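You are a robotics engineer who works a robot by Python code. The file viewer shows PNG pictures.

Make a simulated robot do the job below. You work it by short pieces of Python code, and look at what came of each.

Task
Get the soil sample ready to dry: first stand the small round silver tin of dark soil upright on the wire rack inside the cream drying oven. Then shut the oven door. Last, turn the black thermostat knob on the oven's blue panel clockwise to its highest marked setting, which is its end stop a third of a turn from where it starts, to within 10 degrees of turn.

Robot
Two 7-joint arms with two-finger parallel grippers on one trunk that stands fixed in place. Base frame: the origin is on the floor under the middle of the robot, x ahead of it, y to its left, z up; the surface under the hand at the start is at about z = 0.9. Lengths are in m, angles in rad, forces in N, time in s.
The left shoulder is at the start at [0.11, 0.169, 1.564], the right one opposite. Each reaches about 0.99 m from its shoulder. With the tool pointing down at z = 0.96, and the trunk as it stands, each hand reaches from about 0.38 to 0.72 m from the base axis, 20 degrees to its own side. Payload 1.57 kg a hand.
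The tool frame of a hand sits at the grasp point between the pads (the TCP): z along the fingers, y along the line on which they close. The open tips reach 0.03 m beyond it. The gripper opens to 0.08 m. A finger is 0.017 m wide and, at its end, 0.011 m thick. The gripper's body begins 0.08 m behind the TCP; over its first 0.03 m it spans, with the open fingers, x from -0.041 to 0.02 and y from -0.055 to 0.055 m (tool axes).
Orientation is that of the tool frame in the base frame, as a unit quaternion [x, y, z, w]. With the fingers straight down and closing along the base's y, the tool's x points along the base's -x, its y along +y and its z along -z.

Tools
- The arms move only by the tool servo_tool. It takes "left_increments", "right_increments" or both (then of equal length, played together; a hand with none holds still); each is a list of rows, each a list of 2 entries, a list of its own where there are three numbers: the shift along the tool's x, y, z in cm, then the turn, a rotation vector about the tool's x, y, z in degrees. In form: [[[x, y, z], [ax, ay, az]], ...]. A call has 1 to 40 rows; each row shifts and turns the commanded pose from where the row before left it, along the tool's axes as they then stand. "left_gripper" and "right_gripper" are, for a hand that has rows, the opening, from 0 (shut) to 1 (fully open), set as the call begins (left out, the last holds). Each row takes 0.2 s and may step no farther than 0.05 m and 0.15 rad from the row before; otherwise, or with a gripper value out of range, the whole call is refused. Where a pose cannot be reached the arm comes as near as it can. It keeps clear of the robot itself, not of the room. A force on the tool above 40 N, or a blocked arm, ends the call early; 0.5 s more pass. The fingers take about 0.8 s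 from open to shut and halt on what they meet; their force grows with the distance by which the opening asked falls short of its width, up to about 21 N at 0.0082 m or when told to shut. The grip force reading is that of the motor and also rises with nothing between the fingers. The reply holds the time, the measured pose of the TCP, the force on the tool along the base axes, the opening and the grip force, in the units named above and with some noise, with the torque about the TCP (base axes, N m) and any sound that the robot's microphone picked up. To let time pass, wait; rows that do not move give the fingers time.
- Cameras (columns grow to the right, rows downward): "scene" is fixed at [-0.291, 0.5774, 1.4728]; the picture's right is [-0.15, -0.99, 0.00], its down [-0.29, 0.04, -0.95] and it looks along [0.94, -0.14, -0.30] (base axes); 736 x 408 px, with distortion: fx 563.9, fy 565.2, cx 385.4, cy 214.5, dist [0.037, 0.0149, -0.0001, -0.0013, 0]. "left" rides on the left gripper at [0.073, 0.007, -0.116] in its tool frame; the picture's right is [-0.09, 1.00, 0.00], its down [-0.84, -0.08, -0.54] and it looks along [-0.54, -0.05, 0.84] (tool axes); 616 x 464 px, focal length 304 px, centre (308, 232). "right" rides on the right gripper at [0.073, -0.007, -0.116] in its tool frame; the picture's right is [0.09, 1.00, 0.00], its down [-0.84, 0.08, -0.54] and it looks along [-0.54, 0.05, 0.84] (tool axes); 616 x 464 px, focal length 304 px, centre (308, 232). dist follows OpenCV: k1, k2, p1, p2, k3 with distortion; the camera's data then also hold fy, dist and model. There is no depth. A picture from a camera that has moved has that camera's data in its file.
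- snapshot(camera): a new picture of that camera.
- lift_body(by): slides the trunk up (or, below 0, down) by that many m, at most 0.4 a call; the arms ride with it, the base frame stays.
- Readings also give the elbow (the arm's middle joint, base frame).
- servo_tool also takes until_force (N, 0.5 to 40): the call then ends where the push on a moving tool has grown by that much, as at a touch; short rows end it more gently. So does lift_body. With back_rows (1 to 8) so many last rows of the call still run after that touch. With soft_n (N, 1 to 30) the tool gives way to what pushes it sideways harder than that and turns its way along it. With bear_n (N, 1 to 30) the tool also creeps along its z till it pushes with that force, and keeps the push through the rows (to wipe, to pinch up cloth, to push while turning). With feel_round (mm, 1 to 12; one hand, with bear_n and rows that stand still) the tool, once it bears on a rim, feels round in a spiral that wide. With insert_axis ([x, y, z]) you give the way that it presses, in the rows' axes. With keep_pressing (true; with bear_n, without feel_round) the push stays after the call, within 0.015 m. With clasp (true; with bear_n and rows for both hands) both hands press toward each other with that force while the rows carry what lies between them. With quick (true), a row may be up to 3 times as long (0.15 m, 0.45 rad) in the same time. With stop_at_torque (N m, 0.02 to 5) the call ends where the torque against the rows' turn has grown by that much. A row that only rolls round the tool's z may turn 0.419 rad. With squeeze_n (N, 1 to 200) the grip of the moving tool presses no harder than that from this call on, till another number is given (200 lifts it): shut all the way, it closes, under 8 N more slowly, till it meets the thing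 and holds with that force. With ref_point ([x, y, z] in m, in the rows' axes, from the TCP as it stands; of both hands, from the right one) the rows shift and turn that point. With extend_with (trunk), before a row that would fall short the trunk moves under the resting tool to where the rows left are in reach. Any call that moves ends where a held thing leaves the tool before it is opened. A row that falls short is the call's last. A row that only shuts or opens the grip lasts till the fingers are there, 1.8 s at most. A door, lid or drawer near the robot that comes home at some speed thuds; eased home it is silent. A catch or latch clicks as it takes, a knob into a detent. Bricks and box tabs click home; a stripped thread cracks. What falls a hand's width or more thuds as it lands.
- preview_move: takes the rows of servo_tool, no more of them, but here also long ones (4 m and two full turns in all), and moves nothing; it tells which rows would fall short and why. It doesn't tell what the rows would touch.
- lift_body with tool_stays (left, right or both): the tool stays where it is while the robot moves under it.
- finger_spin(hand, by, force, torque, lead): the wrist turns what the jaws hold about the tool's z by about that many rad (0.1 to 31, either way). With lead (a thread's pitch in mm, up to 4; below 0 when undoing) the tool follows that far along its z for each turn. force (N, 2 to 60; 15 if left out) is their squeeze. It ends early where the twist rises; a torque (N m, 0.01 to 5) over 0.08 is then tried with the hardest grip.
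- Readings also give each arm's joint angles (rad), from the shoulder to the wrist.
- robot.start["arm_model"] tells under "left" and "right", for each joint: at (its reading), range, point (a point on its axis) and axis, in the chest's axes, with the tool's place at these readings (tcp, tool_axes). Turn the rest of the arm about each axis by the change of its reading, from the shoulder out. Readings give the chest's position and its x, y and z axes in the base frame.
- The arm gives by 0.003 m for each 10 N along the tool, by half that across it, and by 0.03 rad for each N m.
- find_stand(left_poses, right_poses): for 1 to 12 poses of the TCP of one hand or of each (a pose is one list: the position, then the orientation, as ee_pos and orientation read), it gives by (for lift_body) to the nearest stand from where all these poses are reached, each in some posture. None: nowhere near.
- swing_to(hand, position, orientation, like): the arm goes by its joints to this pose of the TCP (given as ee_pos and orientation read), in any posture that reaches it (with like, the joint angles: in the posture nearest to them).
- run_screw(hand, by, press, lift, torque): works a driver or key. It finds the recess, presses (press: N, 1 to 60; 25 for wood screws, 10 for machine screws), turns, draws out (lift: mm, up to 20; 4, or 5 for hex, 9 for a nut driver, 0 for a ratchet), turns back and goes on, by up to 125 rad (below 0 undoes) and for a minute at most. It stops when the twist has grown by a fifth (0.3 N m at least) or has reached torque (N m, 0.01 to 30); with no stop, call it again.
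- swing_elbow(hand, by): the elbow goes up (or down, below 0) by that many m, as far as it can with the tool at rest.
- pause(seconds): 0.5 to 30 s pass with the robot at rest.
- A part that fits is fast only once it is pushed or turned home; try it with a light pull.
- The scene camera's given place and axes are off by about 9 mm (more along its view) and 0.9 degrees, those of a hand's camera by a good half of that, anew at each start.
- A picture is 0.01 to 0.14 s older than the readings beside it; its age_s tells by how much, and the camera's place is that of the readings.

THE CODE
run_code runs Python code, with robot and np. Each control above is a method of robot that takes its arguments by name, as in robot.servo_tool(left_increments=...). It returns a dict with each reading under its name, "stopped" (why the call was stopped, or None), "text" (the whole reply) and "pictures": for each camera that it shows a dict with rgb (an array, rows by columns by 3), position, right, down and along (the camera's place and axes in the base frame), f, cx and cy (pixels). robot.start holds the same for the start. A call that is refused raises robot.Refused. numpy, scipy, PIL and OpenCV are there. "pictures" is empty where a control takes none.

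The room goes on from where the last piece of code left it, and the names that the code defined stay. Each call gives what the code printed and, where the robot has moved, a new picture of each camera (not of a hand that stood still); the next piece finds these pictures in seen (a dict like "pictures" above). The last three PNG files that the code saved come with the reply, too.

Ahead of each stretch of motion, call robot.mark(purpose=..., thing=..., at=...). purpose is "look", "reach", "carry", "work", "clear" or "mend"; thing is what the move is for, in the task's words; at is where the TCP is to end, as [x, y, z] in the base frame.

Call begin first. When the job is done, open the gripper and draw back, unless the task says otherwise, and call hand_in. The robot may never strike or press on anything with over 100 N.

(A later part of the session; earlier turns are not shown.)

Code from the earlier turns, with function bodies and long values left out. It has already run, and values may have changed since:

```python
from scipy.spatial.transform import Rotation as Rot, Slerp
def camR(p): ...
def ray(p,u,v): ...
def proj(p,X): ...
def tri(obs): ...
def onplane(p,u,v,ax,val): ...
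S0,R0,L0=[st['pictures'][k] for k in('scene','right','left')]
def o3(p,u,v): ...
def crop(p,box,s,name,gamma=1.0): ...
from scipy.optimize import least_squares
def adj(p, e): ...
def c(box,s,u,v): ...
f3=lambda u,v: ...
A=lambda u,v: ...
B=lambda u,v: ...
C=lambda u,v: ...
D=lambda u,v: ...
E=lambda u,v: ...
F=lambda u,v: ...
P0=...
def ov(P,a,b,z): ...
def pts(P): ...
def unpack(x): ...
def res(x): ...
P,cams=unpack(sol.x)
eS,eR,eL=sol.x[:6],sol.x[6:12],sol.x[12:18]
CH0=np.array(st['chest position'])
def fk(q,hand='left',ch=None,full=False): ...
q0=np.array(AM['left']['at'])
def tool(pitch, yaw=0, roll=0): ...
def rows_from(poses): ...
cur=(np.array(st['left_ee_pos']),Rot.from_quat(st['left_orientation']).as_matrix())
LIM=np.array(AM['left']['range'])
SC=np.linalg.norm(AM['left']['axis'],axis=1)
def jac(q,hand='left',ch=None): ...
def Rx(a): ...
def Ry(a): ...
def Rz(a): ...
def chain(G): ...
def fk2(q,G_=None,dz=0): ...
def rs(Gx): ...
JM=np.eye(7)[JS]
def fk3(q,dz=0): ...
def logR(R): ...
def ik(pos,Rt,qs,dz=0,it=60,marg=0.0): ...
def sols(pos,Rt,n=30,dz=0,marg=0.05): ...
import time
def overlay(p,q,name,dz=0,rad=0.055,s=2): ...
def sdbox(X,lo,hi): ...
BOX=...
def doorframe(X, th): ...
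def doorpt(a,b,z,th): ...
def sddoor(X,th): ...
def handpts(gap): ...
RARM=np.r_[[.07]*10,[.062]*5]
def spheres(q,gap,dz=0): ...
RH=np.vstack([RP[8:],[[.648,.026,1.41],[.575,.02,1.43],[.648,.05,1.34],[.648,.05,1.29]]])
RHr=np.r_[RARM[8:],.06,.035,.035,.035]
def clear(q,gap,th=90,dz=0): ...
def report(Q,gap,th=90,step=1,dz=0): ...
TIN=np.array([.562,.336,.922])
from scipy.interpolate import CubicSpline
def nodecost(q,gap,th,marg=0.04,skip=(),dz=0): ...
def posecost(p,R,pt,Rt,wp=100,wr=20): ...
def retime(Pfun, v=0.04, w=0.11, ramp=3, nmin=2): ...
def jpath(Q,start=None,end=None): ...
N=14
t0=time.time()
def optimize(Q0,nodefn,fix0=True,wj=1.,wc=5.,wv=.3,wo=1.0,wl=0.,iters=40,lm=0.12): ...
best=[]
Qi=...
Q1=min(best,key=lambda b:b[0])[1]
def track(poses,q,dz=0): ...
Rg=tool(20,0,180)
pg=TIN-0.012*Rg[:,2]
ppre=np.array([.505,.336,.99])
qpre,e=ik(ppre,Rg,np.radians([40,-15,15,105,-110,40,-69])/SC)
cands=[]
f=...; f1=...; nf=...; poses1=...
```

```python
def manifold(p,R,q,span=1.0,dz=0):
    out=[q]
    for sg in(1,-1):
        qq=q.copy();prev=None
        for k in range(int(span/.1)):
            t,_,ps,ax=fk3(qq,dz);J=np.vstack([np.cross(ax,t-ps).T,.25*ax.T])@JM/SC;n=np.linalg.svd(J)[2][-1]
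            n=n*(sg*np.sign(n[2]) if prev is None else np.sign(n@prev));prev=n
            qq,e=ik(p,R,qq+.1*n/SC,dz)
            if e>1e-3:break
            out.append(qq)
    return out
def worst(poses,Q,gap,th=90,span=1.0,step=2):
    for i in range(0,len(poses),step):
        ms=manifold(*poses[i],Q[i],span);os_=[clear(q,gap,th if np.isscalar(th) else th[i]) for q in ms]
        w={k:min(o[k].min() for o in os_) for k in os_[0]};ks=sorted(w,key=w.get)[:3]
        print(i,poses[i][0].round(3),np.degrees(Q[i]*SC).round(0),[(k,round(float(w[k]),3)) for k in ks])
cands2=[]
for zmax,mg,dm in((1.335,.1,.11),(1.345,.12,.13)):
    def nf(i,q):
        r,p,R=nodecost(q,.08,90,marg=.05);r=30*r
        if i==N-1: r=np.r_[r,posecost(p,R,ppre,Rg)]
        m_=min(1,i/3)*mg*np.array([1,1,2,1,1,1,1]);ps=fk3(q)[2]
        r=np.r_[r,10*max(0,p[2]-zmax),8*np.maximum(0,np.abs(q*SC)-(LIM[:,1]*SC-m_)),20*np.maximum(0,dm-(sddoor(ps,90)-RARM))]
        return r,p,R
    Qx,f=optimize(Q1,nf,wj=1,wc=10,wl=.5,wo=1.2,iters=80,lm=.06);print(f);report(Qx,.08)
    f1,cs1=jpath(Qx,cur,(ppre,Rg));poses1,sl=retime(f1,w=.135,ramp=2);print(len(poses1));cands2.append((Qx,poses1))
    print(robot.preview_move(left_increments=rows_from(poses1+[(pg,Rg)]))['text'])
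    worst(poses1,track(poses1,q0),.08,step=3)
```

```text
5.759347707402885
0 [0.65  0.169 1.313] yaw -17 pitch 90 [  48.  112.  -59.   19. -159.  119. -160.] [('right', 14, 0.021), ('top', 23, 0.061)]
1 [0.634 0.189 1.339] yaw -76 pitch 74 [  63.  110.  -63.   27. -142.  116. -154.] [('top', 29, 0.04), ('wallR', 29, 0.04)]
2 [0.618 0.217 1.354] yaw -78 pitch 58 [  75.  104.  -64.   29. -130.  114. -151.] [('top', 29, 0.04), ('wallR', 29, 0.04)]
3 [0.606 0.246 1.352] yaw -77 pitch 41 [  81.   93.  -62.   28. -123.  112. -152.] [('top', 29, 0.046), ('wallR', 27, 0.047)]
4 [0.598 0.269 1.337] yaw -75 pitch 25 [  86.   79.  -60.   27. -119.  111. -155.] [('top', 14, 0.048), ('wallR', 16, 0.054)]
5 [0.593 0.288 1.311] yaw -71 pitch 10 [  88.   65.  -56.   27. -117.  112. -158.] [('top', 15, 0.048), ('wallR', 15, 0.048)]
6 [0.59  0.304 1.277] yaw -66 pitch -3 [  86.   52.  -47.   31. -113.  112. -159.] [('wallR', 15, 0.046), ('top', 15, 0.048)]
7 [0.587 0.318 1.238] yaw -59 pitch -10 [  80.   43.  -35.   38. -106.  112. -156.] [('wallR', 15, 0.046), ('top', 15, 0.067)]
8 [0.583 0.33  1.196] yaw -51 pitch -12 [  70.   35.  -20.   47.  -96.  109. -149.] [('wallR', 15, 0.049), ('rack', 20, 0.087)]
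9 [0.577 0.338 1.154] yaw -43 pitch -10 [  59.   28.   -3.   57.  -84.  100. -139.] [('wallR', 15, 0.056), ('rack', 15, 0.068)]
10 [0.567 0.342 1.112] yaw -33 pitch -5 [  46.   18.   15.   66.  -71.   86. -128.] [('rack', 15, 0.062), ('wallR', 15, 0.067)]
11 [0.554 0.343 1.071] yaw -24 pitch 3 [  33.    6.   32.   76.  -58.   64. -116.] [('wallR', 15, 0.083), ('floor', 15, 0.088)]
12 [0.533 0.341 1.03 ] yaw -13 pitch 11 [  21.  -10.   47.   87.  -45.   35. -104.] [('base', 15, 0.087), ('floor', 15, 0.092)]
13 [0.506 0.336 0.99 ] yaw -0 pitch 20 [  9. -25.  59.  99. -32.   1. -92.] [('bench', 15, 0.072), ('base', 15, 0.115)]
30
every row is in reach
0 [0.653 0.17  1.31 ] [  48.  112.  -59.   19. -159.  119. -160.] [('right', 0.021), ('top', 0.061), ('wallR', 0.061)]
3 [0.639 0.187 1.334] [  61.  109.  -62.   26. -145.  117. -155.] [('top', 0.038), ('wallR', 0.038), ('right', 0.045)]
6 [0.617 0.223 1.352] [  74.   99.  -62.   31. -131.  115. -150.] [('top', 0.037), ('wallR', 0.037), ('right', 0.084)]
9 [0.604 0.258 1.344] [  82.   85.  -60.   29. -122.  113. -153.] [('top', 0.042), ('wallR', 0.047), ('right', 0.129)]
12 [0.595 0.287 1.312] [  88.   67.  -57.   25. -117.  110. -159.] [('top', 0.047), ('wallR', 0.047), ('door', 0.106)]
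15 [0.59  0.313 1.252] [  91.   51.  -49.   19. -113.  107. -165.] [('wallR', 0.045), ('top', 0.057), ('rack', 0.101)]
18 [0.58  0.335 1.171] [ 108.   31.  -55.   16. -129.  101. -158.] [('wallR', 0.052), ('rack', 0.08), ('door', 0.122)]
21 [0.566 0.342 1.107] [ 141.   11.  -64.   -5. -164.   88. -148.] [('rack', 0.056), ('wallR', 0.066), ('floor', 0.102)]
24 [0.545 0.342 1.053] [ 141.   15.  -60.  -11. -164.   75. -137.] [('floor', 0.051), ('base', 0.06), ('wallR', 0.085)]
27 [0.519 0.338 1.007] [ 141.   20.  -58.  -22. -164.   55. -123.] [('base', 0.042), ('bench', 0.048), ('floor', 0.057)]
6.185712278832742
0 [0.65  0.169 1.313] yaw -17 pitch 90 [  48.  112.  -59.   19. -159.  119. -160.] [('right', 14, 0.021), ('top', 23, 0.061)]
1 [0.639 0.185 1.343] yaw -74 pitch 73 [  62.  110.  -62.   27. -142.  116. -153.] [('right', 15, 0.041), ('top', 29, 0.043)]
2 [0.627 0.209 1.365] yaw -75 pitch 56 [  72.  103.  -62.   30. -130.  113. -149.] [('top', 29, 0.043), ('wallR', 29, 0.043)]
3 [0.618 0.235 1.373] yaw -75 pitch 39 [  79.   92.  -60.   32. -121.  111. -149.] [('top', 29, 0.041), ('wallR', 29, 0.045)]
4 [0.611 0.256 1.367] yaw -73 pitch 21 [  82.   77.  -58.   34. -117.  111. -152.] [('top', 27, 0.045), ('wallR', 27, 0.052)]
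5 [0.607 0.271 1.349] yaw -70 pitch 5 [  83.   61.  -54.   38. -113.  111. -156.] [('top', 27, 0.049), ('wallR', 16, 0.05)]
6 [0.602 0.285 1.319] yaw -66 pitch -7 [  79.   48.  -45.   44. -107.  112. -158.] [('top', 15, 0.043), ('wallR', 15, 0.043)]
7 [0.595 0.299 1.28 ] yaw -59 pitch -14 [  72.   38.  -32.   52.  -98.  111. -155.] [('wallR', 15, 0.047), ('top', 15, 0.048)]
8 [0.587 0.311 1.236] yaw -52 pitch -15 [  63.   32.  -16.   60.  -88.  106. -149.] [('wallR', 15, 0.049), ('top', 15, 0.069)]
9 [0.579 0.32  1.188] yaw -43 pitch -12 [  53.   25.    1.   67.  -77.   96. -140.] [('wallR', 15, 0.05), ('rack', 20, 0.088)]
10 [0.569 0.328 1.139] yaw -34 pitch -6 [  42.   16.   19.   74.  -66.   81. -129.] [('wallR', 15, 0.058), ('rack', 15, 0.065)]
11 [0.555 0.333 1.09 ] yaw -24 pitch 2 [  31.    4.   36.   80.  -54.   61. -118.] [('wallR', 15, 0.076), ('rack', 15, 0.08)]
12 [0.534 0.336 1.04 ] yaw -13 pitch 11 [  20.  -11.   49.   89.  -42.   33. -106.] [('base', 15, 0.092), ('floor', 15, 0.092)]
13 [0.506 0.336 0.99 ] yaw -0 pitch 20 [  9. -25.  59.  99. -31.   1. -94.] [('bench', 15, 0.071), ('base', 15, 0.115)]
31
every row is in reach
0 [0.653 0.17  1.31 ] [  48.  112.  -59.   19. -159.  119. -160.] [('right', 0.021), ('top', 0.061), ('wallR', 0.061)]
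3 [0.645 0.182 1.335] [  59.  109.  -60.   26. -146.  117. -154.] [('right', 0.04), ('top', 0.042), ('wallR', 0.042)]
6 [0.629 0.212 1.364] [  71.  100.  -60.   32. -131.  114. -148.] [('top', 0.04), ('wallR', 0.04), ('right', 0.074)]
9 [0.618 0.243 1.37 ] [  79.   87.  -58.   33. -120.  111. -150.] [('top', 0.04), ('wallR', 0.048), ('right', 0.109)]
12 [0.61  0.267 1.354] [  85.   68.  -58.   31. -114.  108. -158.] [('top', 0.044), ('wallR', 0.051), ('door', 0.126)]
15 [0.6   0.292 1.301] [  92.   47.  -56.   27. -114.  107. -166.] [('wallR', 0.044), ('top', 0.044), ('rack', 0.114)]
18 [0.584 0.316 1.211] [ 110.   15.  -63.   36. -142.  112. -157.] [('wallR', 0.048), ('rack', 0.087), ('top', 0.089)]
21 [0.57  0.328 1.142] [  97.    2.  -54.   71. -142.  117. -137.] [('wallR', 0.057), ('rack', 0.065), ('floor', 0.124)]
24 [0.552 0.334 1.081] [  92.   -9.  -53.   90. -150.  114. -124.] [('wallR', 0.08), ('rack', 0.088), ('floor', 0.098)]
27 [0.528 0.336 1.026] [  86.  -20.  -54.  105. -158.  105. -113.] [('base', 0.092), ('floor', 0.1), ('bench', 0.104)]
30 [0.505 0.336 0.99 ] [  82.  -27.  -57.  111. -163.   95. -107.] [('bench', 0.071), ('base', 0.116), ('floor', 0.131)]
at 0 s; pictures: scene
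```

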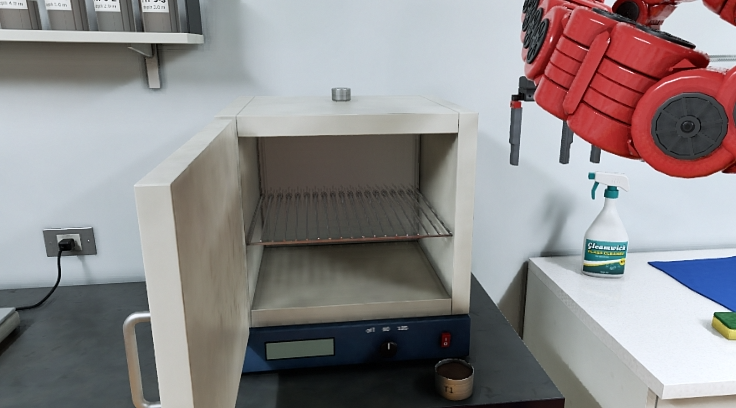

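```python
def track2(poses,q,k=0.15,dz=0):
    out=[q];mid=LIM.mean(1)*SC;half=(LIM[:,1]-LIM[:,0])/2*SC
    for p,R in poses[1:]:
        t,_,ps,ax=fk3(q,dz);J=np.vstack([np.cross(ax,t-ps).T,.25*ax.T])@JM/SC;n=np.linalg.svd(J)[2][-1]
        u=(q*SC-mid)/half;q=q+np.clip(-k*4*(u**3/half)@n,-.15,.15)*n/SC
        q,e=ik(p,R,q,dz);out.append(q)
    return out
PLACE=np.array([.765,.45,1.149+.022])
pplace=PLACE-.012*Rg[:,2]
later=[(pg,Rg),(pg+[0,0,.08],Rg),(np.array([.58,.43,1.19]),Rg),(pplace+[0,0,.015],Rg),(pplace,Rg)]
cands3=[]
for zmax,mg,dm,j4 in((1.34,.09,.10,9),(1.355,.12,.10,9)):
    def nf(i,q):
        r,p,R=nodecost(q,.08,90,marg=.05);r=30*r
        if i==N-1: r=np.r_[r,posecost(p,R,ppre,Rg)]
        m_=min(1,i/3)*mg*np.array([1,1,2,1,1,1,1]);ps=fk3(q)[2]
        r=np.r_[r,10*max(0,p[2]-zmax),8*np.maximum(0,np.abs(q*SC)-(LIM[:,1]*SC-m_)),20*np.maximum(0,dm-(sddoor(ps,90)-RARM)),2*max(0,np.radians(min(19+j4*i,95))-4*q[3])]
        return r,p,R
    Qx,f=optimize(Q1,nf,wj=1,wc=10,wl=.5,wo=1.2,iters=80,lm=.06);print(f);report(Qx,.08)
    f1,cs1=jpath(Qx,cur,(ppre,Rg));poses1,sl=retime(f1,w=.135,ramp=2);print(len(poses1));cands3.append((Qx,poses1))
    print(robot.preview_move(left_increments=rows_from(poses1+later))['text'])
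    worst(poses1,track(poses1,q0),.08,step=4);worst(poses1,track2(poses1,q0),.08,step=4)
```

```text
6.1810324188197665
0 [0.65  0.169 1.313] yaw -17 pitch 90 [  48.  112.  -59.   19. -159.  119. -160.] [('right', 14, 0.021), ('top', 23, 0.061)]
1 [0.642 0.185 1.342] yaw -68 pitch 74 [  63.  108.  -64.   29. -145.  116. -150.] [('right', 15, 0.042), ('top', 29, 0.044)]
2 [0.633 0.208 1.363] yaw -69 pitch 56 [  73.   98.  -65.   37. -136.  114. -144.] [('top', 29, 0.044), ('wallR', 29, 0.044)]
3 [0.628 0.233 1.375] yaw -69 pitch 38 [  78.   83.  -62.   43. -129.  113. -141.] [('top', 29, 0.043), ('wallR', 29, 0.046)]
4 [0.623 0.254 1.375] yaw -67 pitch 20 [  78.   66.  -56.   51. -123.  113. -141.] [('top', 27, 0.045), ('wallR', 21, 0.049)]
5 [0.615 0.271 1.362] yaw -64 pitch 6 [  73.   52.  -46.   62. -113.  114. -141.] [('top', 16, 0.049), ('wallR', 16, 0.049)]
6 [0.599 0.283 1.338] yaw -59 pitch -2 [  67.   42.  -33.   73. -103.  112. -139.] [('top', 15, 0.043), ('wallR', 15, 0.043)]
7 [0.587 0.294 1.302] yaw -53 pitch -3 [  60.   34.  -17.   82.  -93.  107. -134.] [('wallR', 15, 0.048), ('top', 15, 0.048)]
8 [0.577 0.303 1.259] yaw -47 pitch -1 [  53.   27.    0.   89.  -84.   98. -127.] [('wallR', 15, 0.05), ('top', 15, 0.06)]
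9 [0.57  0.312 1.21 ] yaw -40 pitch 3 [  46.   20.   18.   93.  -76.   86. -118.] [('wallR', 15, 0.051), ('top', 15, 0.099)]
10 [0.562 0.321 1.158] yaw -32 pitch 7 [  38.   12.   35.   94.  -68.   71. -109.] [('wallR', 15, 0.057), ('rack', 15, 0.072)]
11 [0.551 0.327 1.102] yaw -24 pitch 11 [  30.    1.   48.   95.  -59.   52. -100.] [('wallR', 15, 0.075), ('rack', 15, 0.079)]
12 [0.533 0.332 1.046] yaw -13 pitch 15 [ 21. -12.  57.  97. -50.  28. -91.] [('floor', 15, 0.095), ('base', 15, 0.096)]
13 [0.506 0.336 0.991] yaw -0 pitch 20 [  9. -25.  60.  99. -42.   0. -82.] [('bench', 15, 0.072), ('base', 15, 0.115)]
31
every row is in reach
0 [0.653 0.17  1.31 ] [  48.  112.  -59.   19. -159.  119. -160.] [('right', 0.021), ('top', 0.061), ('wallR', 0.061)]
4 [0.642 0.19  1.344] [  65.  107.  -64.   30. -143.  115. -149.] [('top', 0.039), ('wallR', 0.039), ('right', 0.046)]
8 [0.631 0.225 1.37 ] [  79.   92.  -65.   36. -129.  109. -143.] [('top', 0.04), ('wallR', 0.041), ('right', 0.088)]
12 [0.623 0.26  1.37 ] [  89.   70.  -66.   35. -121.  104. -149.] [('top', 0.042), ('wallR', 0.047), ('right', 0.138)]
16 [0.585 0.296 1.29 ] [ 100.   22.  -72.   53. -144.  117. -151.] [('wallR', 0.039), ('top', 0.039), ('rack', 0.119)]
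20 [0.567 0.316 1.188] [ 103.    6.  -72.   63. -164.  117. -140.] [('wallR', 0.031), ('rack', 0.075), ('top', 0.106)]
24 [0.549 0.328 1.095] [  76.   -5.  -44.  107. -144.  111. -110.] [('wallR', 0.078), ('rack', 0.084), ('floor', 0.107)]
28 [0.518 0.333 1.011] [  76.  -21.  -47.  111. -151.   95. -101.] [('bench', 0.091), ('base', 0.1), ('floor', 0.113)]
0 [0.653 0.17  1.31 ] [  48.  112.  -59.   19. -159.  119. -160.] [('right', 0.021), ('top', 0.061), ('wallR', 0.061)]
4 [0.642 0.19  1.344] [  64.  105.  -63.   32. -144.  117. -149.] [('top', 0.039), ('wallR', 0.039), ('right', 0.046)]
8 [0.631 0.225 1.37 ] [  75.   87.  -62.   43. -132.  114. -141.] [('top', 0.04), ('wallR', 0.041), ('right', 0.088)]
12 [0.623 0.26  1.37 ] [  76.   62.  -53.   54. -120.  113. -141.] [('top', 0.042), ('wallR', 0.047), ('right', 0.138)]
16 [0.585 0.296 1.29 ] [  69.   30.  -32.   83. -106.  112. -134.] [('wallR', 0.048), ('top', 0.048), ('rack', 0.127)]
20 [0.567 0.316 1.188] [  59.   16.   -7.   97.  -99.   98. -113.] [('wallR', 0.052), ('rack', 0.091), ('top', 0.121)]
24 [0.549 0.328 1.095] [ 53.   3.   8. 104. -98.  78. -93.] [('wallR', 0.078), ('rack', 0.084), ('floor', 0.107)]
28 [0.518 0.333 1.011] [  46.  -12.   12.  108. -106.   52.  -72.] [('bench', 0.091), ('base', 0.1), ('floor', 0.113)]
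6.259842056728981
0 [0.65  0.169 1.313] yaw -17 pitch 90 [  48.  112.  -59.   19. -159.  119. -160.] [('right', 14, 0.021), ('top', 23, 0.061)]
1 [0.645 0.184 1.346] yaw -69 pitch 73 [  62.  108.  -62.   29. -144.  115. -148.] [('right', 15, 0.042), ('top', 29, 0.044)]
2 [0.639 0.207 1.371] yaw -69 pitch 54 [  72.   98.  -62.   36. -133.  113. -139.] [('top', 29, 0.045), ('wallR', 29, 0.045)]
3 [0.635 0.233 1.385] yaw -68 pitch 35 [  76.   83.  -59.   43. -126.  111. -134.] [('top', 29, 0.044), ('wallR', 29, 0.047)]
4 [0.629 0.258 1.387] yaw -66 pitch 18 [  76.   67.  -53.   51. -119.  111. -132.] [('top', 27, 0.047), ('wallR', 21, 0.048)]
5 [0.617 0.28  1.377] yaw -62 pitch 4 [  72.   54.  -43.   62. -110.  112. -131.] [('top', 15, 0.049), ('wallR', 15, 0.049)]
6 [0.598 0.297 1.355] yaw -58 pitch -3 [  67.   43.  -31.   74. -100.  110. -128.] [('top', 15, 0.044), ('wallR', 15, 0.044)]
7 [0.583 0.309 1.32 ] yaw -52 pitch -4 [  61.   36.  -16.   83.  -90.  106. -124.] [('wallR', 15, 0.047), ('top', 15, 0.047)]
8 [0.573 0.319 1.275] yaw -45 pitch -2 [  54.   29.    1.   90.  -82.   97. -118.] [('wallR', 15, 0.052), ('top', 15, 0.055)]
9 [0.566 0.326 1.224] yaw -39 pitch 1 [  48.   21.   19.   93.  -74.   86. -111.] [('wallR', 15, 0.056), ('top', 15, 0.092)]
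10 [0.559 0.332 1.168] yaw -32 pitch 6 [  40.   13.   35.   94.  -67.   71. -104.] [('wallR', 15, 0.065), ('rack', 15, 0.078)]
11 [0.549 0.335 1.109] yaw -23 pitch 10 [ 31.   1.  48.  95. -59.  53. -97.] [('rack', 15, 0.081), ('wallR', 15, 0.082)]
12 [0.532 0.337 1.049] yaw -13 pitch 15 [ 22. -12.  57.  97. -50.  29. -90.] [('floor', 15, 0.097), ('base', 15, 0.098)]
13 [0.506 0.336 0.99 ] yaw -0 pitch 20 [  9. -25.  59.  99. -42.   1. -83.] [('bench', 15, 0.072), ('base', 15, 0.115)]
30
every row is in reach
0 [0.653 0.17  1.31 ] [  48.  112.  -59.   19. -159.  119. -160.] [('right', 0.021), ('top', 0.061), ('wallR', 0.061)]
4 [0.647 0.186 1.345] [  62.  108.  -61.   29. -143.  115. -148.] [('top', 0.04), ('wallR', 0.04), ('right', 0.044)]
8 [0.639 0.219 1.376] [  76.   94.  -62.   35. -128.  109. -138.] [('top', 0.042), ('wallR', 0.042), ('right', 0.084)]
12 [0.63  0.26  1.385] [  86.   74.  -64.   35. -119.  103. -139.] [('top', 0.044), ('wallR', 0.047), ('right', 0.14)]
16 [0.583 0.31  1.315] [  99.   25.  -72.   56. -140.  117. -140.] [('wallR', 0.04), ('top', 0.04), ('door', 0.133)]
20 [0.563 0.329 1.197] [ 103.    6.  -72.   64. -164.  117. -133.] [('wallR', 0.044), ('rack', 0.074), ('top', 0.11)]
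24 [0.543 0.336 1.088] [  77.   -7.  -45.  108. -145.  110. -105.] [('wallR', 0.091), ('rack', 0.096), ('floor', 0.104)]
28 [0.51  0.335 0.998] [  77.  -23.  -47.  111. -152.   91. -100.] [('bench', 0.079), ('base', 0.109), ('floor', 0.124)]
0 [0.653 0.17  1.31 ] [  48.  112.  -59.   19. -159.  119. -160.] [('right', 0.021), ('top', 0.061), ('wallR', 0.061)]
4 [0.647 0.186 1.345] [  61.  106.  -61.   31. -145.  117. -147.] [('top', 0.04), ('wallR', 0.04), ('right', 0.044)]
8 [0.639 0.219 1.376] [  72.   89.  -58.   43. -131.  114. -136.] [('top', 0.042), ('wallR', 0.042), ('right', 0.084)]
12 [0.63  0.26  1.385] [  75.   66.  -51.   52. -118.  112. -132.] [('top', 0.044), ('wallR', 0.047), ('right', 0.14)]
16 [0.583 0.31  1.315] [  71.   32.  -34.   81. -105.  112. -125.] [('wallR', 0.047), ('top', 0.047), ('door', 0.133)]
20 [0.563 0.329 1.197] [  61.   16.   -8.   98.  -99.   99. -106.] [('wallR', 0.059), ('rack', 0.096), ('top', 0.118)]
24 [0.543 0.336 1.088] [  54.    1.    7.  105. -100.   76.  -87.] [('wallR', 0.091), ('rack', 0.096), ('floor', 0.104)]
28 [0.51  0.335 0.998] [  46.  -14.   10.  108. -110.   50.  -68.] [('bench', 0.079), ('base', 0.109), ('floor', 0.124)]
at 0 s; pictures: scene
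```

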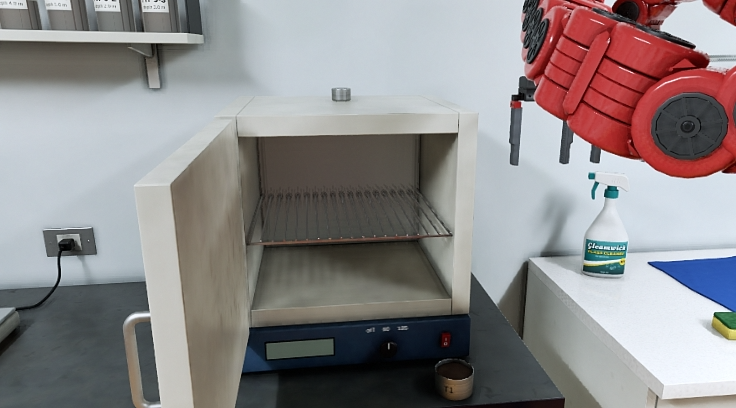

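```python
LOG=[]
def state(r):
    global cur,qc,last_r,DZ
    cur=(np.array(r['left_ee_pos']),Rot.from_quat(r['left_orientation']).as_matrix());qc=np.array(r['left_joint angles']);last_r=r;LOG.append(r)
    DZ=r['chest position'][2]-CH0[2] if 'chest position' in r else 0
    print(r['text']);print('deg',np.degrees(qc*SC).round(0),'model err',fk3(qc,DZ)[0]-cur[0],'dz',DZ)
poses1=cands3[0][1]
robot.mark(purpose='reach',thing='small round silver tin of dark soil',at=pg.round(3).tolist())
r=robot.servo_tool(left_increments=rows_from(poses1),left_gripper=1.0);state(r)
print('miss',cur[0]-ppre,np.degrees(logR(cur[1]@Rg.T)))
```

```text
time_s: 7.3
left_ee_pos: [0.5058, 0.3358, 0.9906]
left_orientation: [0.818, -0.002, 0.575, -0.002]
left_wrist_force: [-0.8, 0.6, 1.0]
left_wrist_torque: [0.0, 0.0, 0.02]
left_finger_gap: 0.08
left_gripper_force: 0.0
left_joint angles: [0.96, -0.098, -0.045, 0.482, -2.098, 0.351, -1.293]
left_elbow: [0.1408, 0.1893, 1.0753]
right_ee_pos: [0.6466, 0.0243, 1.3102]
right_orientation: [0.0, 1.0, 0.0, -0.002]
right_wrist_force: [-0.1, 0.2, 0.5]
right_wrist_torque: [-0.03, -0.01, -0.02]
right_finger_gap: 0.08
right_gripper_force: 0.1
right_joint angles: [0.271, 0.637, -0.387, 0.066, 0.269, -0.689, 0.606]
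right_elbow: [0.4883, -0.0859, 1.5301]
left joints allow a turn about the tool's z of: [3.665, -4.887]
trunk travel left (down, up): [-0.878, 0.012]
chest position: [0.0028, 0.0006, 1.4788]
chest axes: [[1.0, 0.0, -0.0024], [0.0, 1.0, -0.0004], [0.0024, 0.0004, 1.0]]
deg [  55.  -17.   -5.  110. -120.   60.  -74.] model err [-0.003  -0.0001  0.0009] dz -0.00010000000000021103
miss [ 0.0008 -0.0002  0.0006] [ 0.3192 -0.2094 -0.0563]
at 7 s; pictures: scene, left
```

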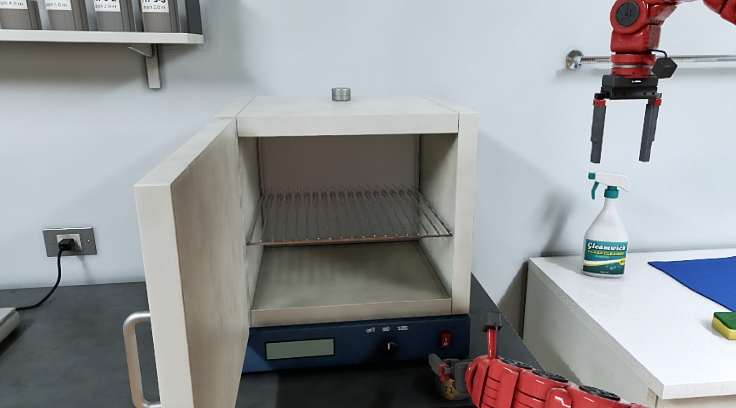

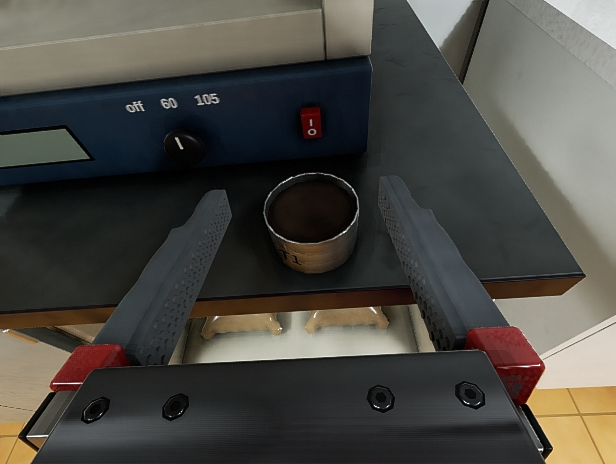

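```python
L1=seen['left'];S1=seen['scene'];cur1=cur
print({a:b for a,b in L1.items() if a!='rgb'})
crop(L1,(240,150,390,290),9,'c1.png',0.7)
crop(L1,(110,40,390,190),6,'c2.png',0.6)
crop(S1,(400,290,580,408),8,'c3.png',0.7)
L1c=adj(L1,eL)
for X,o in pts(P)[:3]+pts(P)[12:15]: print(np.array(X),proj(L1c,X))
```

```text
{'position': array([0.4219, 0.3296, 1.0998]), 'right': array([-0.0327, -0.9951, -0.0936]), 'down': array([-0.7939,  0.0827, -0.6025]), 'along': array([ 0.6072,  0.0546, -0.7926]), 'f': 303.8, 'cx': 308.0, 'cy': 232.0, 'age_s': 0.025}
[0.666  0.2829 0.9882] [[369.3171  61.1295]]
[0.6661 0.3178 0.9882] [[323.8479  66.3731]]
[0.6514 0.283  0.908 ] [[366.3918 157.0929]]
[0.6322 0.4429 0.9427] [[181.9872 157.6356]]
[0.6448 0.3331 0.9474] [[309.9396 130.5323]]
[0.5602 0.3369 0.9372] [[310.2354 215.5951]]
at 7 s; pictures: c1.png, c2.png, c3.png
```

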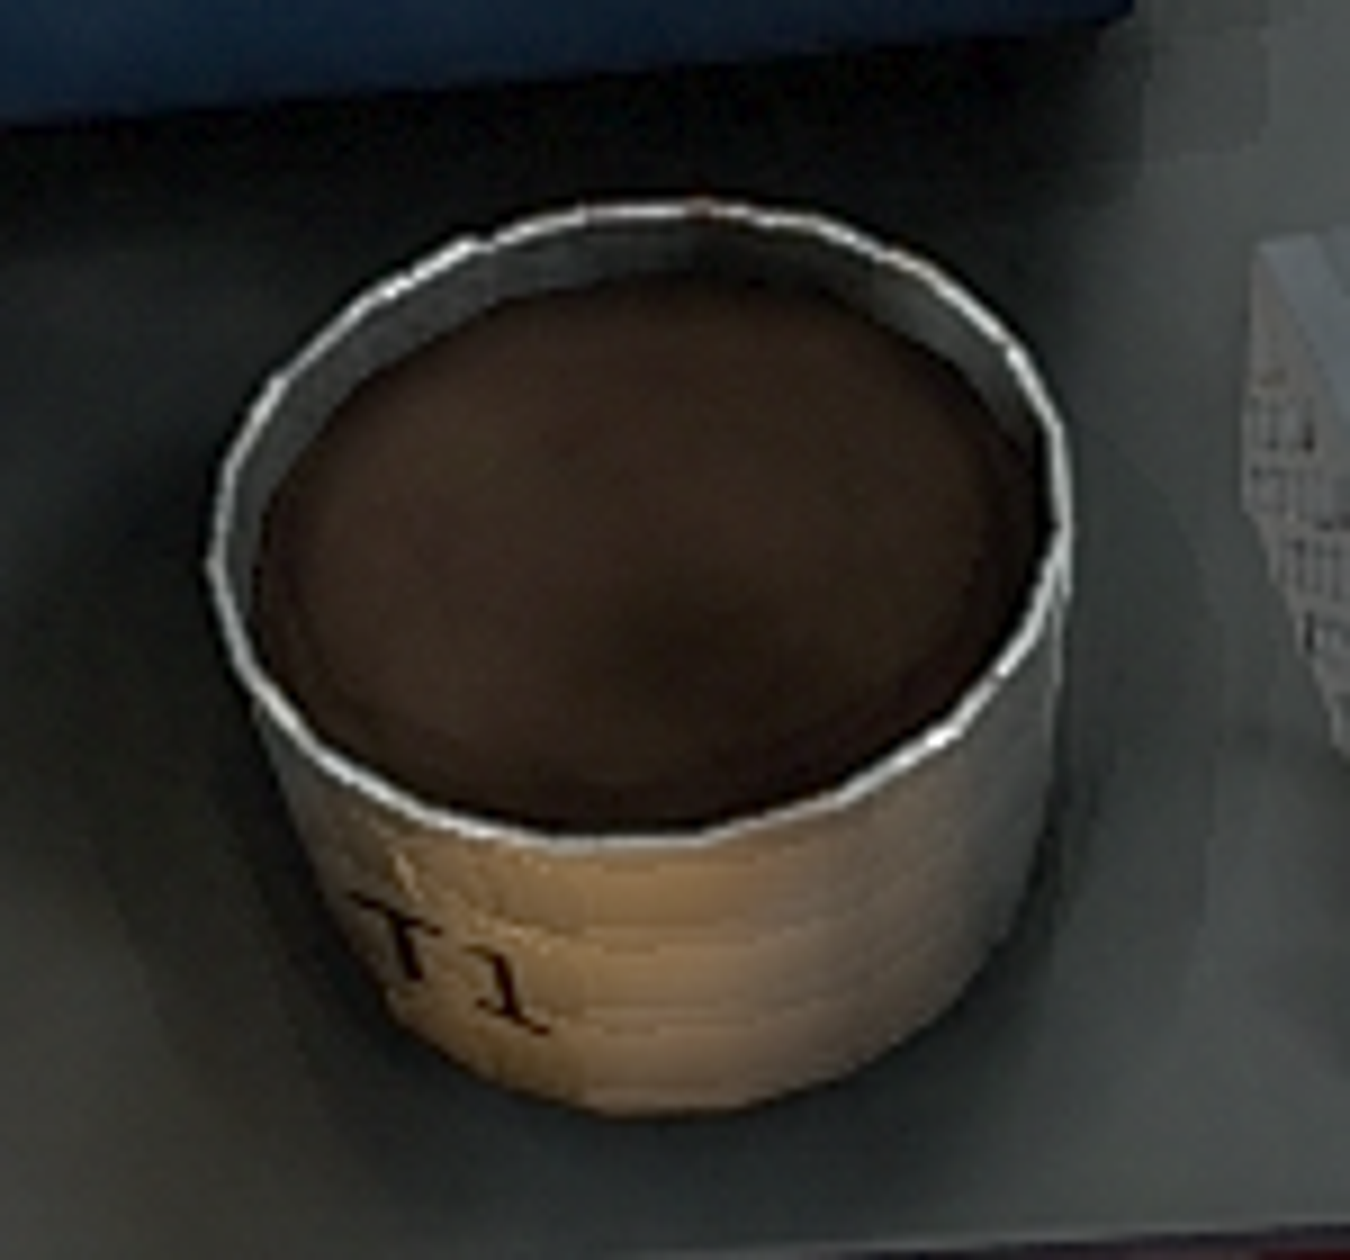

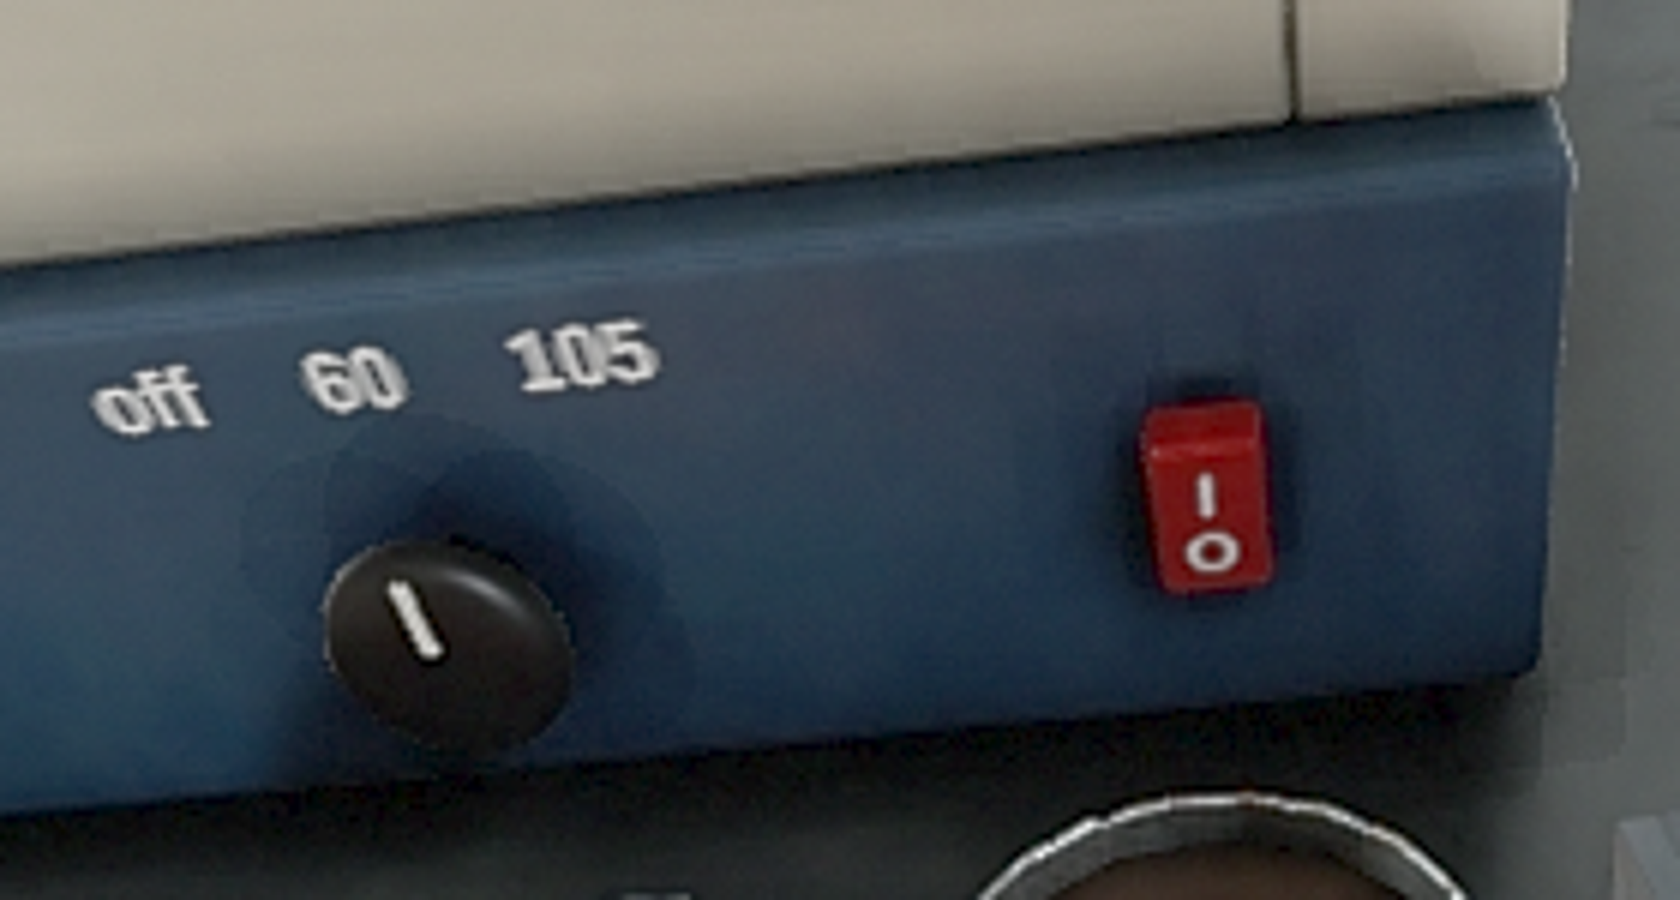

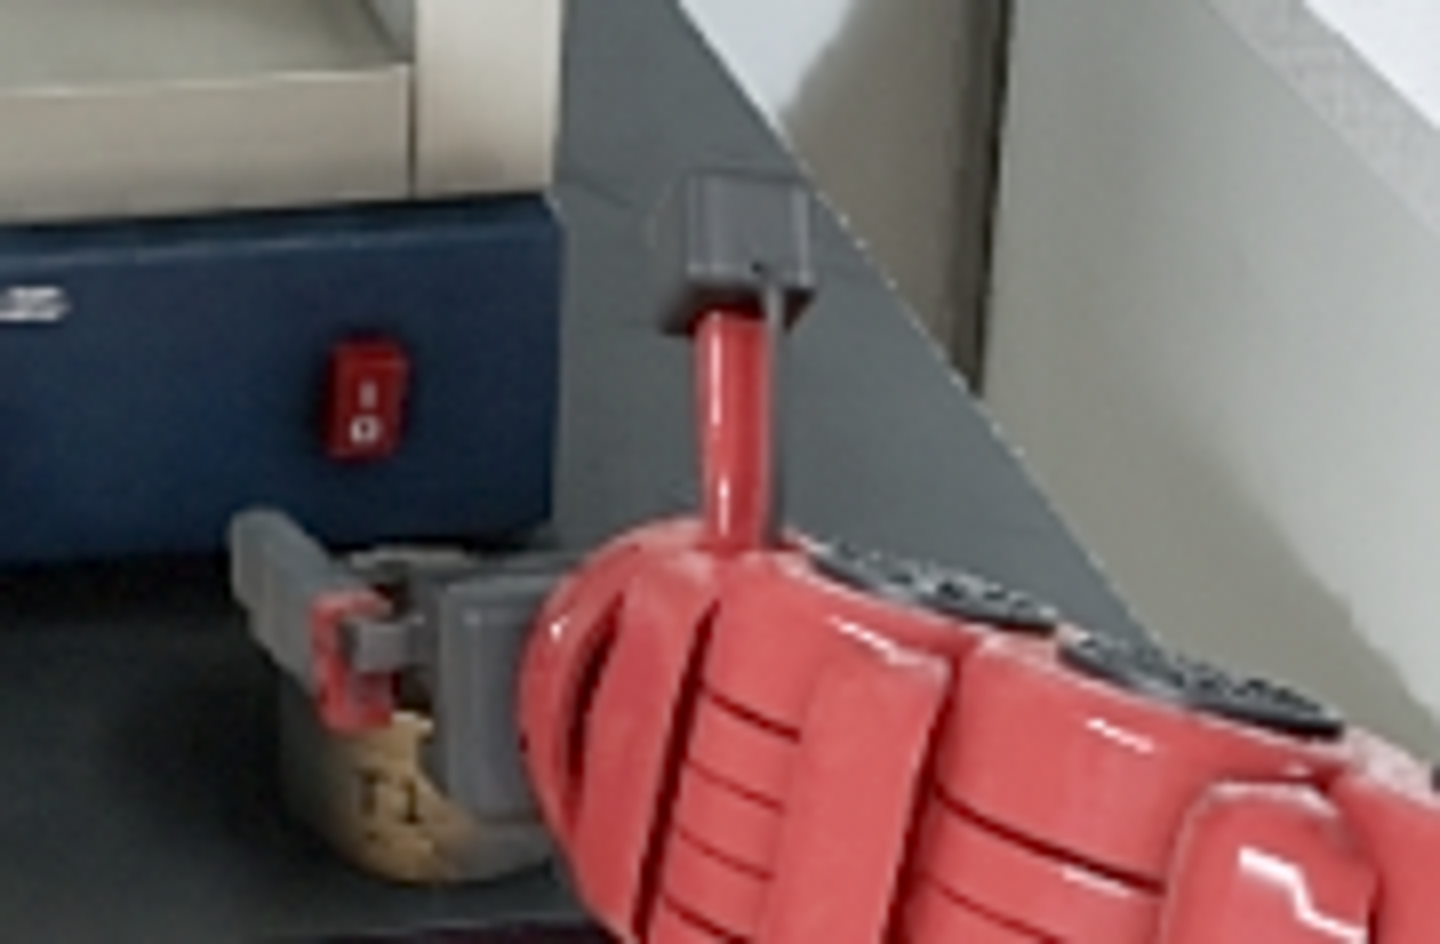

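```python
G1=lambda u,v:c((240,150),9,u,v);H1=lambda u,v:c((110,40),6,u,v);I1=lambda u,v:c((400,290),8,u,v)
P0.update({k:P[k] for k in P});P0.update(tr=.033,tb=.899,ix=.645,iy=.333,iz=.94);names=list(P0)
rimobs=[('r',B(*q)) for q in [(720,162),(853,300),(760,525),(560,612),(437,470),(550,240)]]+[('s',A(*q)) for q in [(953,690),(1335,700),(1150,800),(1140,590)]]+[('l',C(*q)) for q in [(232,40),(380,243),(572,100)]]+[('l1',G1(*q)) for q in [(215,565),(275,385),(460,248),(650,208),(830,228),(1013,355),(1065,520),(1005,665),(840,797),(620,843),(420,812),(255,685)]]
botobs=[('l1',G1(*q)) for q in [(660,1118),(430,1040),(900,1050)]]+[('s',A(1150,1005))]
def pts2(P):
    L=pts(P);L[0][1]['l1']=H1(1562,92);L[1][1]['l1']=H1(1295,120);L[2][1]['l1']=H1(1538,672)
    L[12]=(L[12][0],dict(s=A(489,497),r=B(1040,890),l=C(945,400),l1=H1(434,657)))
    L[13][1]['l1']=H1(1208,510);L[-1][1]['l1']=(584.5,275)
    del L[14];return L
def unpack(x):
    P=dict(zip(names,x[24:]));cams=dict(s=adj(S0,x[:6]),r=adj(R0,x[6:12]),l=adj(L0,x[12:18]),l1=adj(L1,x[12:18]+x[18:24]));return P,cams
def res(x):
    P,cams=unpack(x);r=[]
    for X,o in pts2(P):
        for k,uv in o.items(): r+=list((proj(cams[k],X)[0]-uv)/0.8)
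    for k,uv in rimobs:
        X=onplane(cams[k],*uv,2,P['tz']);r.append((np.hypot(X[0]-P['tx'],X[1]-P['ty'])-P['tr'])/(.0005 if k=='l1' else .0012))
    for k,uv in botobs:
        X=onplane(cams[k],*uv,2,P['tb']);r.append((np.hypot(X[0]-P['tx'],X[1]-P['ty'])-P['tr'])/.002)
    r+=list(x[:6]/np.array([.006,.006,.01,.011,.011,.011]))
    r+=list(x[6:12]/np.array([.003,.003,.004,.006,.006,.006]))+list(x[12:18]/np.array([.003,.003,.004,.006,.006,.006]))+list(x[18:24]/np.array([.001]*3+[.003]*3))
    r+=[(P['ft']-.03)/.002,(P['fw']-.0455)/.001,(P['rz']-1.12),(P['rx']-.02),(P['by']-P['bby'])/.01,P['ix']-.645,P['iy']-.333,P['iz']-.94]
    return np.array(r)
sol=least_squares(res,np.r_[eS,eR,eL,np.zeros(6),list(P0.values())],x_scale=0.01)
P,cams=unpack(sol.x);eS,eR,eL=sol.x[:6],sol.x[6:12],sol.x[12:18];S=cams['s']
sd=np.sqrt(np.diag(np.linalg.inv(sol.jac.T@sol.jac)))
print(eS,eR,eL,sol.x[18:24],sol.cost)
print({k:(round(float(P[k]),4),round(float(s),4)) for k,s in zip(names,sd[24:])})
for X,o in pts2(P): print(np.array(X),{k:(proj(cams[k],X)[0]-uv).round(1).tolist() for k,uv in o.items()})
print('cam housing',[cur[1].T@(onplane(S,*I1(*q),1,.342)-cur[0]) for q in[(690,175),(650,230),(690,280)]])
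print('knob rim',[onplane(cams['l1'],*H1(*q),0,.638) for q in[(326,620),(574,680),(420,538),(480,755)]])
print('bench edge',[onplane(cams['l1'],*q,2,P['bz']) for q in[(0,313),(300,292),(584,275)]])
```

```text
[-0.0008 -0.0101  0.0042  0.0119 -0.009  -0.004 ] [ 0.0021  0.0011  0.0017 -0.003   0.0006  0.0082] [ 0.0033  0.0007 -0.0011 -0.0059 -0.0067  0.0001] [ 0.0002  0.0008 -0.001  -0.0007  0.0007 -0.0018] 21.066728226876265
{'ox': (0.6675, 0.0015), 'oy': (0.2821, 0.0008), 'yaw': (-0.0073, 0.0052), 'W': (0.4416, 0.0027), 't': (0.0345, 0.0005), 'zb': (0.9911, 0.0018), 'zt': (1.3721, 0.0017), 'zblue': (0.9101, 0.0023), 'dblue': (0.0139, 0.001), 'dep': (0.3613, 0.0092), 'rz': (1.12, 1.0), 'rx': (0.02, 1.0), 'kx': (-0.0354, 0.0011), 'ky': (0.1605, 0.0012), 'kz': (0.9479, 0.0022), 'sx': (-0.0212, 0.0009), 'sy': (0.0499, 0.0007), 'sz': (0.9498, 0.0021), 'tx': (0.5643, 0.0015), 'ty': (0.3362, 0.0009), 'tz': (0.9402, 0.0021), 'wx': (1.1316, 0.0069), 'wy': (-0.0284, 0.0026), 'wz': (0.9131, 0.0049), 'bx': (0.5159, 0.0021), 'by': (0.1529, 0.0022), 'bz': (0.8988, 0.0031), 'ft': (0.0275, 0.0012), 'fw': (0.046, 0.0004), 'bbx': (1.1351, 0.0048), 'bby': (0.1506, 0.002), 'tr': (0.0334, 0.0003), 'tb': (0.9003, 0.0026), 'ix': (0.645, 1.0), 'iy': (0.333, 1.0), 'iz': (0.94, 1.0)}
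[0.6675 0.2821 0.9911] {'s': [0.7, 0.1], 'r': [1.1, -0.3], 'l': [0.4, 0.2], 'l1': [-0.1, -0.2]}
[0.6678 0.3166 0.9911] {'s': [-0.1, 0.1], 'r': [-0.9, 0.4], 'l': [-0.4, -0.1], 'l1': [-0.4, 0.2]}
[0.6536 0.2822 0.9101] {'s': [0.2, 0.8], 'r': [0.7, -0.0], 'l': [-0.0, 0.6], 'l1': [0.5, -0.1]}
[0.6675 0.2821 1.3721] {'s': [0.2, -0.4]}
[0.6678 0.3166 1.3721] {'s': [0.1, -0.2]}
[0.6678 0.3166 1.3376] {'s': [0.2, 0.2]}
[0.6707 0.7237 1.3721] {'s': [-0.0, -0.5]}
[0.6705 0.6892 1.3721] {'s': [-0.5, -0.1]}
[0.6705 0.6892 1.3376] {'s': [-0.5, 0.4]}
[0.6705 0.6892 0.9911] {'s': [0.8, 0.0]}
[1.0317 0.6865 1.3721] {'s': [0.3, 0.7]}
[1.029  0.3139 1.3721] {'s': [-0.3, 0.5]}
[0.6333 0.4428 0.9479] {'s': [-0.4, -0.4], 'r': [-0.5, -0.4], 'l': [-0.7, -0.1], 'l1': [-0.6, -0.1]}
[0.6467 0.3321 0.9498] {'s': [-0.3, 0.1], 'r': [-0.1, -0.2], 'l': [-0.2, -0.1], 'l1': [-0.1, -0.2]}
[ 1.1316 -0.0284  0.9131] {'s': [-0.4, -0.2], 'r': [-0.3, 0.3], 'l': [-0.1, -0.6]}
[1.1351 0.1506 0.8988] {'r': [-0.5, 0.1], 'l': [0.5, -0.2]}
[0.6534 0.216  1.2823] {'s': [0.7, -0.2]}
[0.6534 0.124  1.2823] {'s': [0.5, 0.0]}
[0.6477 0.0716 1.2832] {'s': [-0.7, -0.0]}
[0.6534 0.2105 1.2823] {'l': [0.3, 0.8]}
[0.6534 0.1295 1.2823] {'l': [-0.1, -1.2]}
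[0.6477 0.0661 1.2832] {'r': [-0.3, -0.2]}
[ 0.6477 -0.0149  1.2832] {'r': [0.2, 0.2]}
[0.5159 0.1529 0.8988] {'s': [-0.4, 0.3], 'l1': [0.2, -0.1]}
cam housing [array([ 0.0965, -0.0069, -0.1517]), array([ 0.0841, -0.0068, -0.1264]), array([ 0.0782, -0.0068, -0.1483])]
knob rim [array([0.638 , 0.4572, 0.9523]), array([0.638 , 0.4266, 0.9381]), array([0.638 , 0.4385, 0.9635]), array([0.638 , 0.4458, 0.9262])]
bench edge [array([0.5176, 0.5827, 0.8988]), array([0.5178, 0.3489, 0.8988]), array([0.5158, 0.1533, 0.8988])]
at 7 s; pictures: none, as the robot has not moved
```

```python
def lin(a,b):
    rv=logR(a[1].T@b[1])
    return lambda s:(np.array(a[0])+(np.array(b[0])-a[0])*s,a[1]@Rot.from_rotvec(rv*s).as_matrix())
TIN=np.array([.564,.3362,.923]);Rg=tool(17,0,180);pg=TIN-.012*Rg[:,2]
poses,_=retime(lin(cur,(pg,Rg)),v=.02,ramp=(1,2));print(len(poses))
robot.mark(purpose='reach',thing='small round silver tin of dark soil',at=pg.round(3).tolist())
r=robot.servo_tool(left_increments=rows_from(poses));state(r)
print('miss',cur[0]-pg,np.degrees(logR(cur[1]@Rg.T)))
if r['stopped'] is None and np.linalg.norm(cur[0]-pg)<.004:
    r=robot.servo_tool(left_increments=[[[0,0,0],[0,0,0]]],left_gripper=0.0,squeeze_n=13);state(r)
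```

```text
7
time_s: 8.9
left_ee_pos: [0.5515, 0.3362, 0.9272]
left_orientation: [0.804, 0.003, 0.594, 0.0]
left_wrist_force: [-0.1, 0.0, -0.1]
left_wrist_torque: [0.02, -0.02, -0.02]
left_finger_gap: 0.08
left_gripper_force: 0.0
left_joint angles: [0.927, -0.035, -0.082, 0.349, -1.897, 0.284, -1.679]
left_elbow: [0.1802, 0.2005, 1.0569]
right_ee_pos: [0.6467, 0.0244, 1.3102]
right_orientation: [0.0, 1.0, 0.0, -0.001]
right_wrist_force: [-0.3, 0.5, -0.7]
right_wrist_torque: [-0.03, -0.01, 0.01]
right_finger_gap: 0.08
right_gripper_force: 0.0
right_joint angles: [0.272, 0.637, -0.389, 0.066, 0.269, -0.689, 0.607]
right_elbow: [0.4883, -0.0859, 1.5301]
left joints allow a turn about the tool's z of: [1.222, -5.061]
trunk travel left (down, up): [-0.878, 0.012]
chest position: [0.0032, 0.0008, 1.479]
chest axes: [[1.0, 0.0, -0.0026], [0.0, 1.0, -0.0006], [0.0026, 0.0006, 1.0]]
deg [  53.   -6.   -9.   80. -109.   49.  -96.] model err [-0.002   0.0003  0.0015] dz 9.999999999998899e-05
miss [-0.001   0.      0.0007] [-0.2046  0.0856  0.2764]
time_s: 9.9
left_ee_pos: [0.5512, 0.3358, 0.9269]
left_orientation: [0.805, 0.0, 0.593, 0.003]
left_wrist_force: [-0.6, 0.1, 1.5]
left_mean force: [0.18, 0.19, 0.14]
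left_wrist_torque: [-0.01, -0.05, 0.03]
left_finger_gap: 0.0673
left_gripper_force: 11.6
left_joint angles: [0.927, -0.035, -0.08, 0.349, -1.897, 0.288, -1.677]
left_elbow: [0.1796, 0.2058, 1.0568]
right_ee_pos: [0.6466, 0.0245, 1.3102]
right_orientation: [0.0, 1.0, 0.0, -0.002]
right_wrist_force: [-0.6, 0.8, 0.1]
right_mean force: [0.05, -0.05, 0.21]
right_wrist_torque: [0.03, 0.03, 0.0]
right_finger_gap: 0.08
right_gripper_force: 0.0
right_joint angles: [0.271, 0.637, -0.387, 0.066, 0.269, -0.689, 0.606]
right_elbow: [0.4883, -0.0859, 1.5301]
left joints allow a turn about the tool's z of: [1.222, -5.061]
trunk travel left (down, up): [-0.878, 0.012]
chest position: [0.003, 0.0007, 1.479]
chest axes: [[1.0, 0.0, -0.0025], [0.0, 1.0, -0.0005], [0.0025, 0.0005, 1.0]]
deg [  53.   -6.   -9.   80. -109.   50.  -96.] model err [-0.0024 -0.0019  0.0011] dz 9.999999999998899e-05
at 10 s; pictures: scene, left
```

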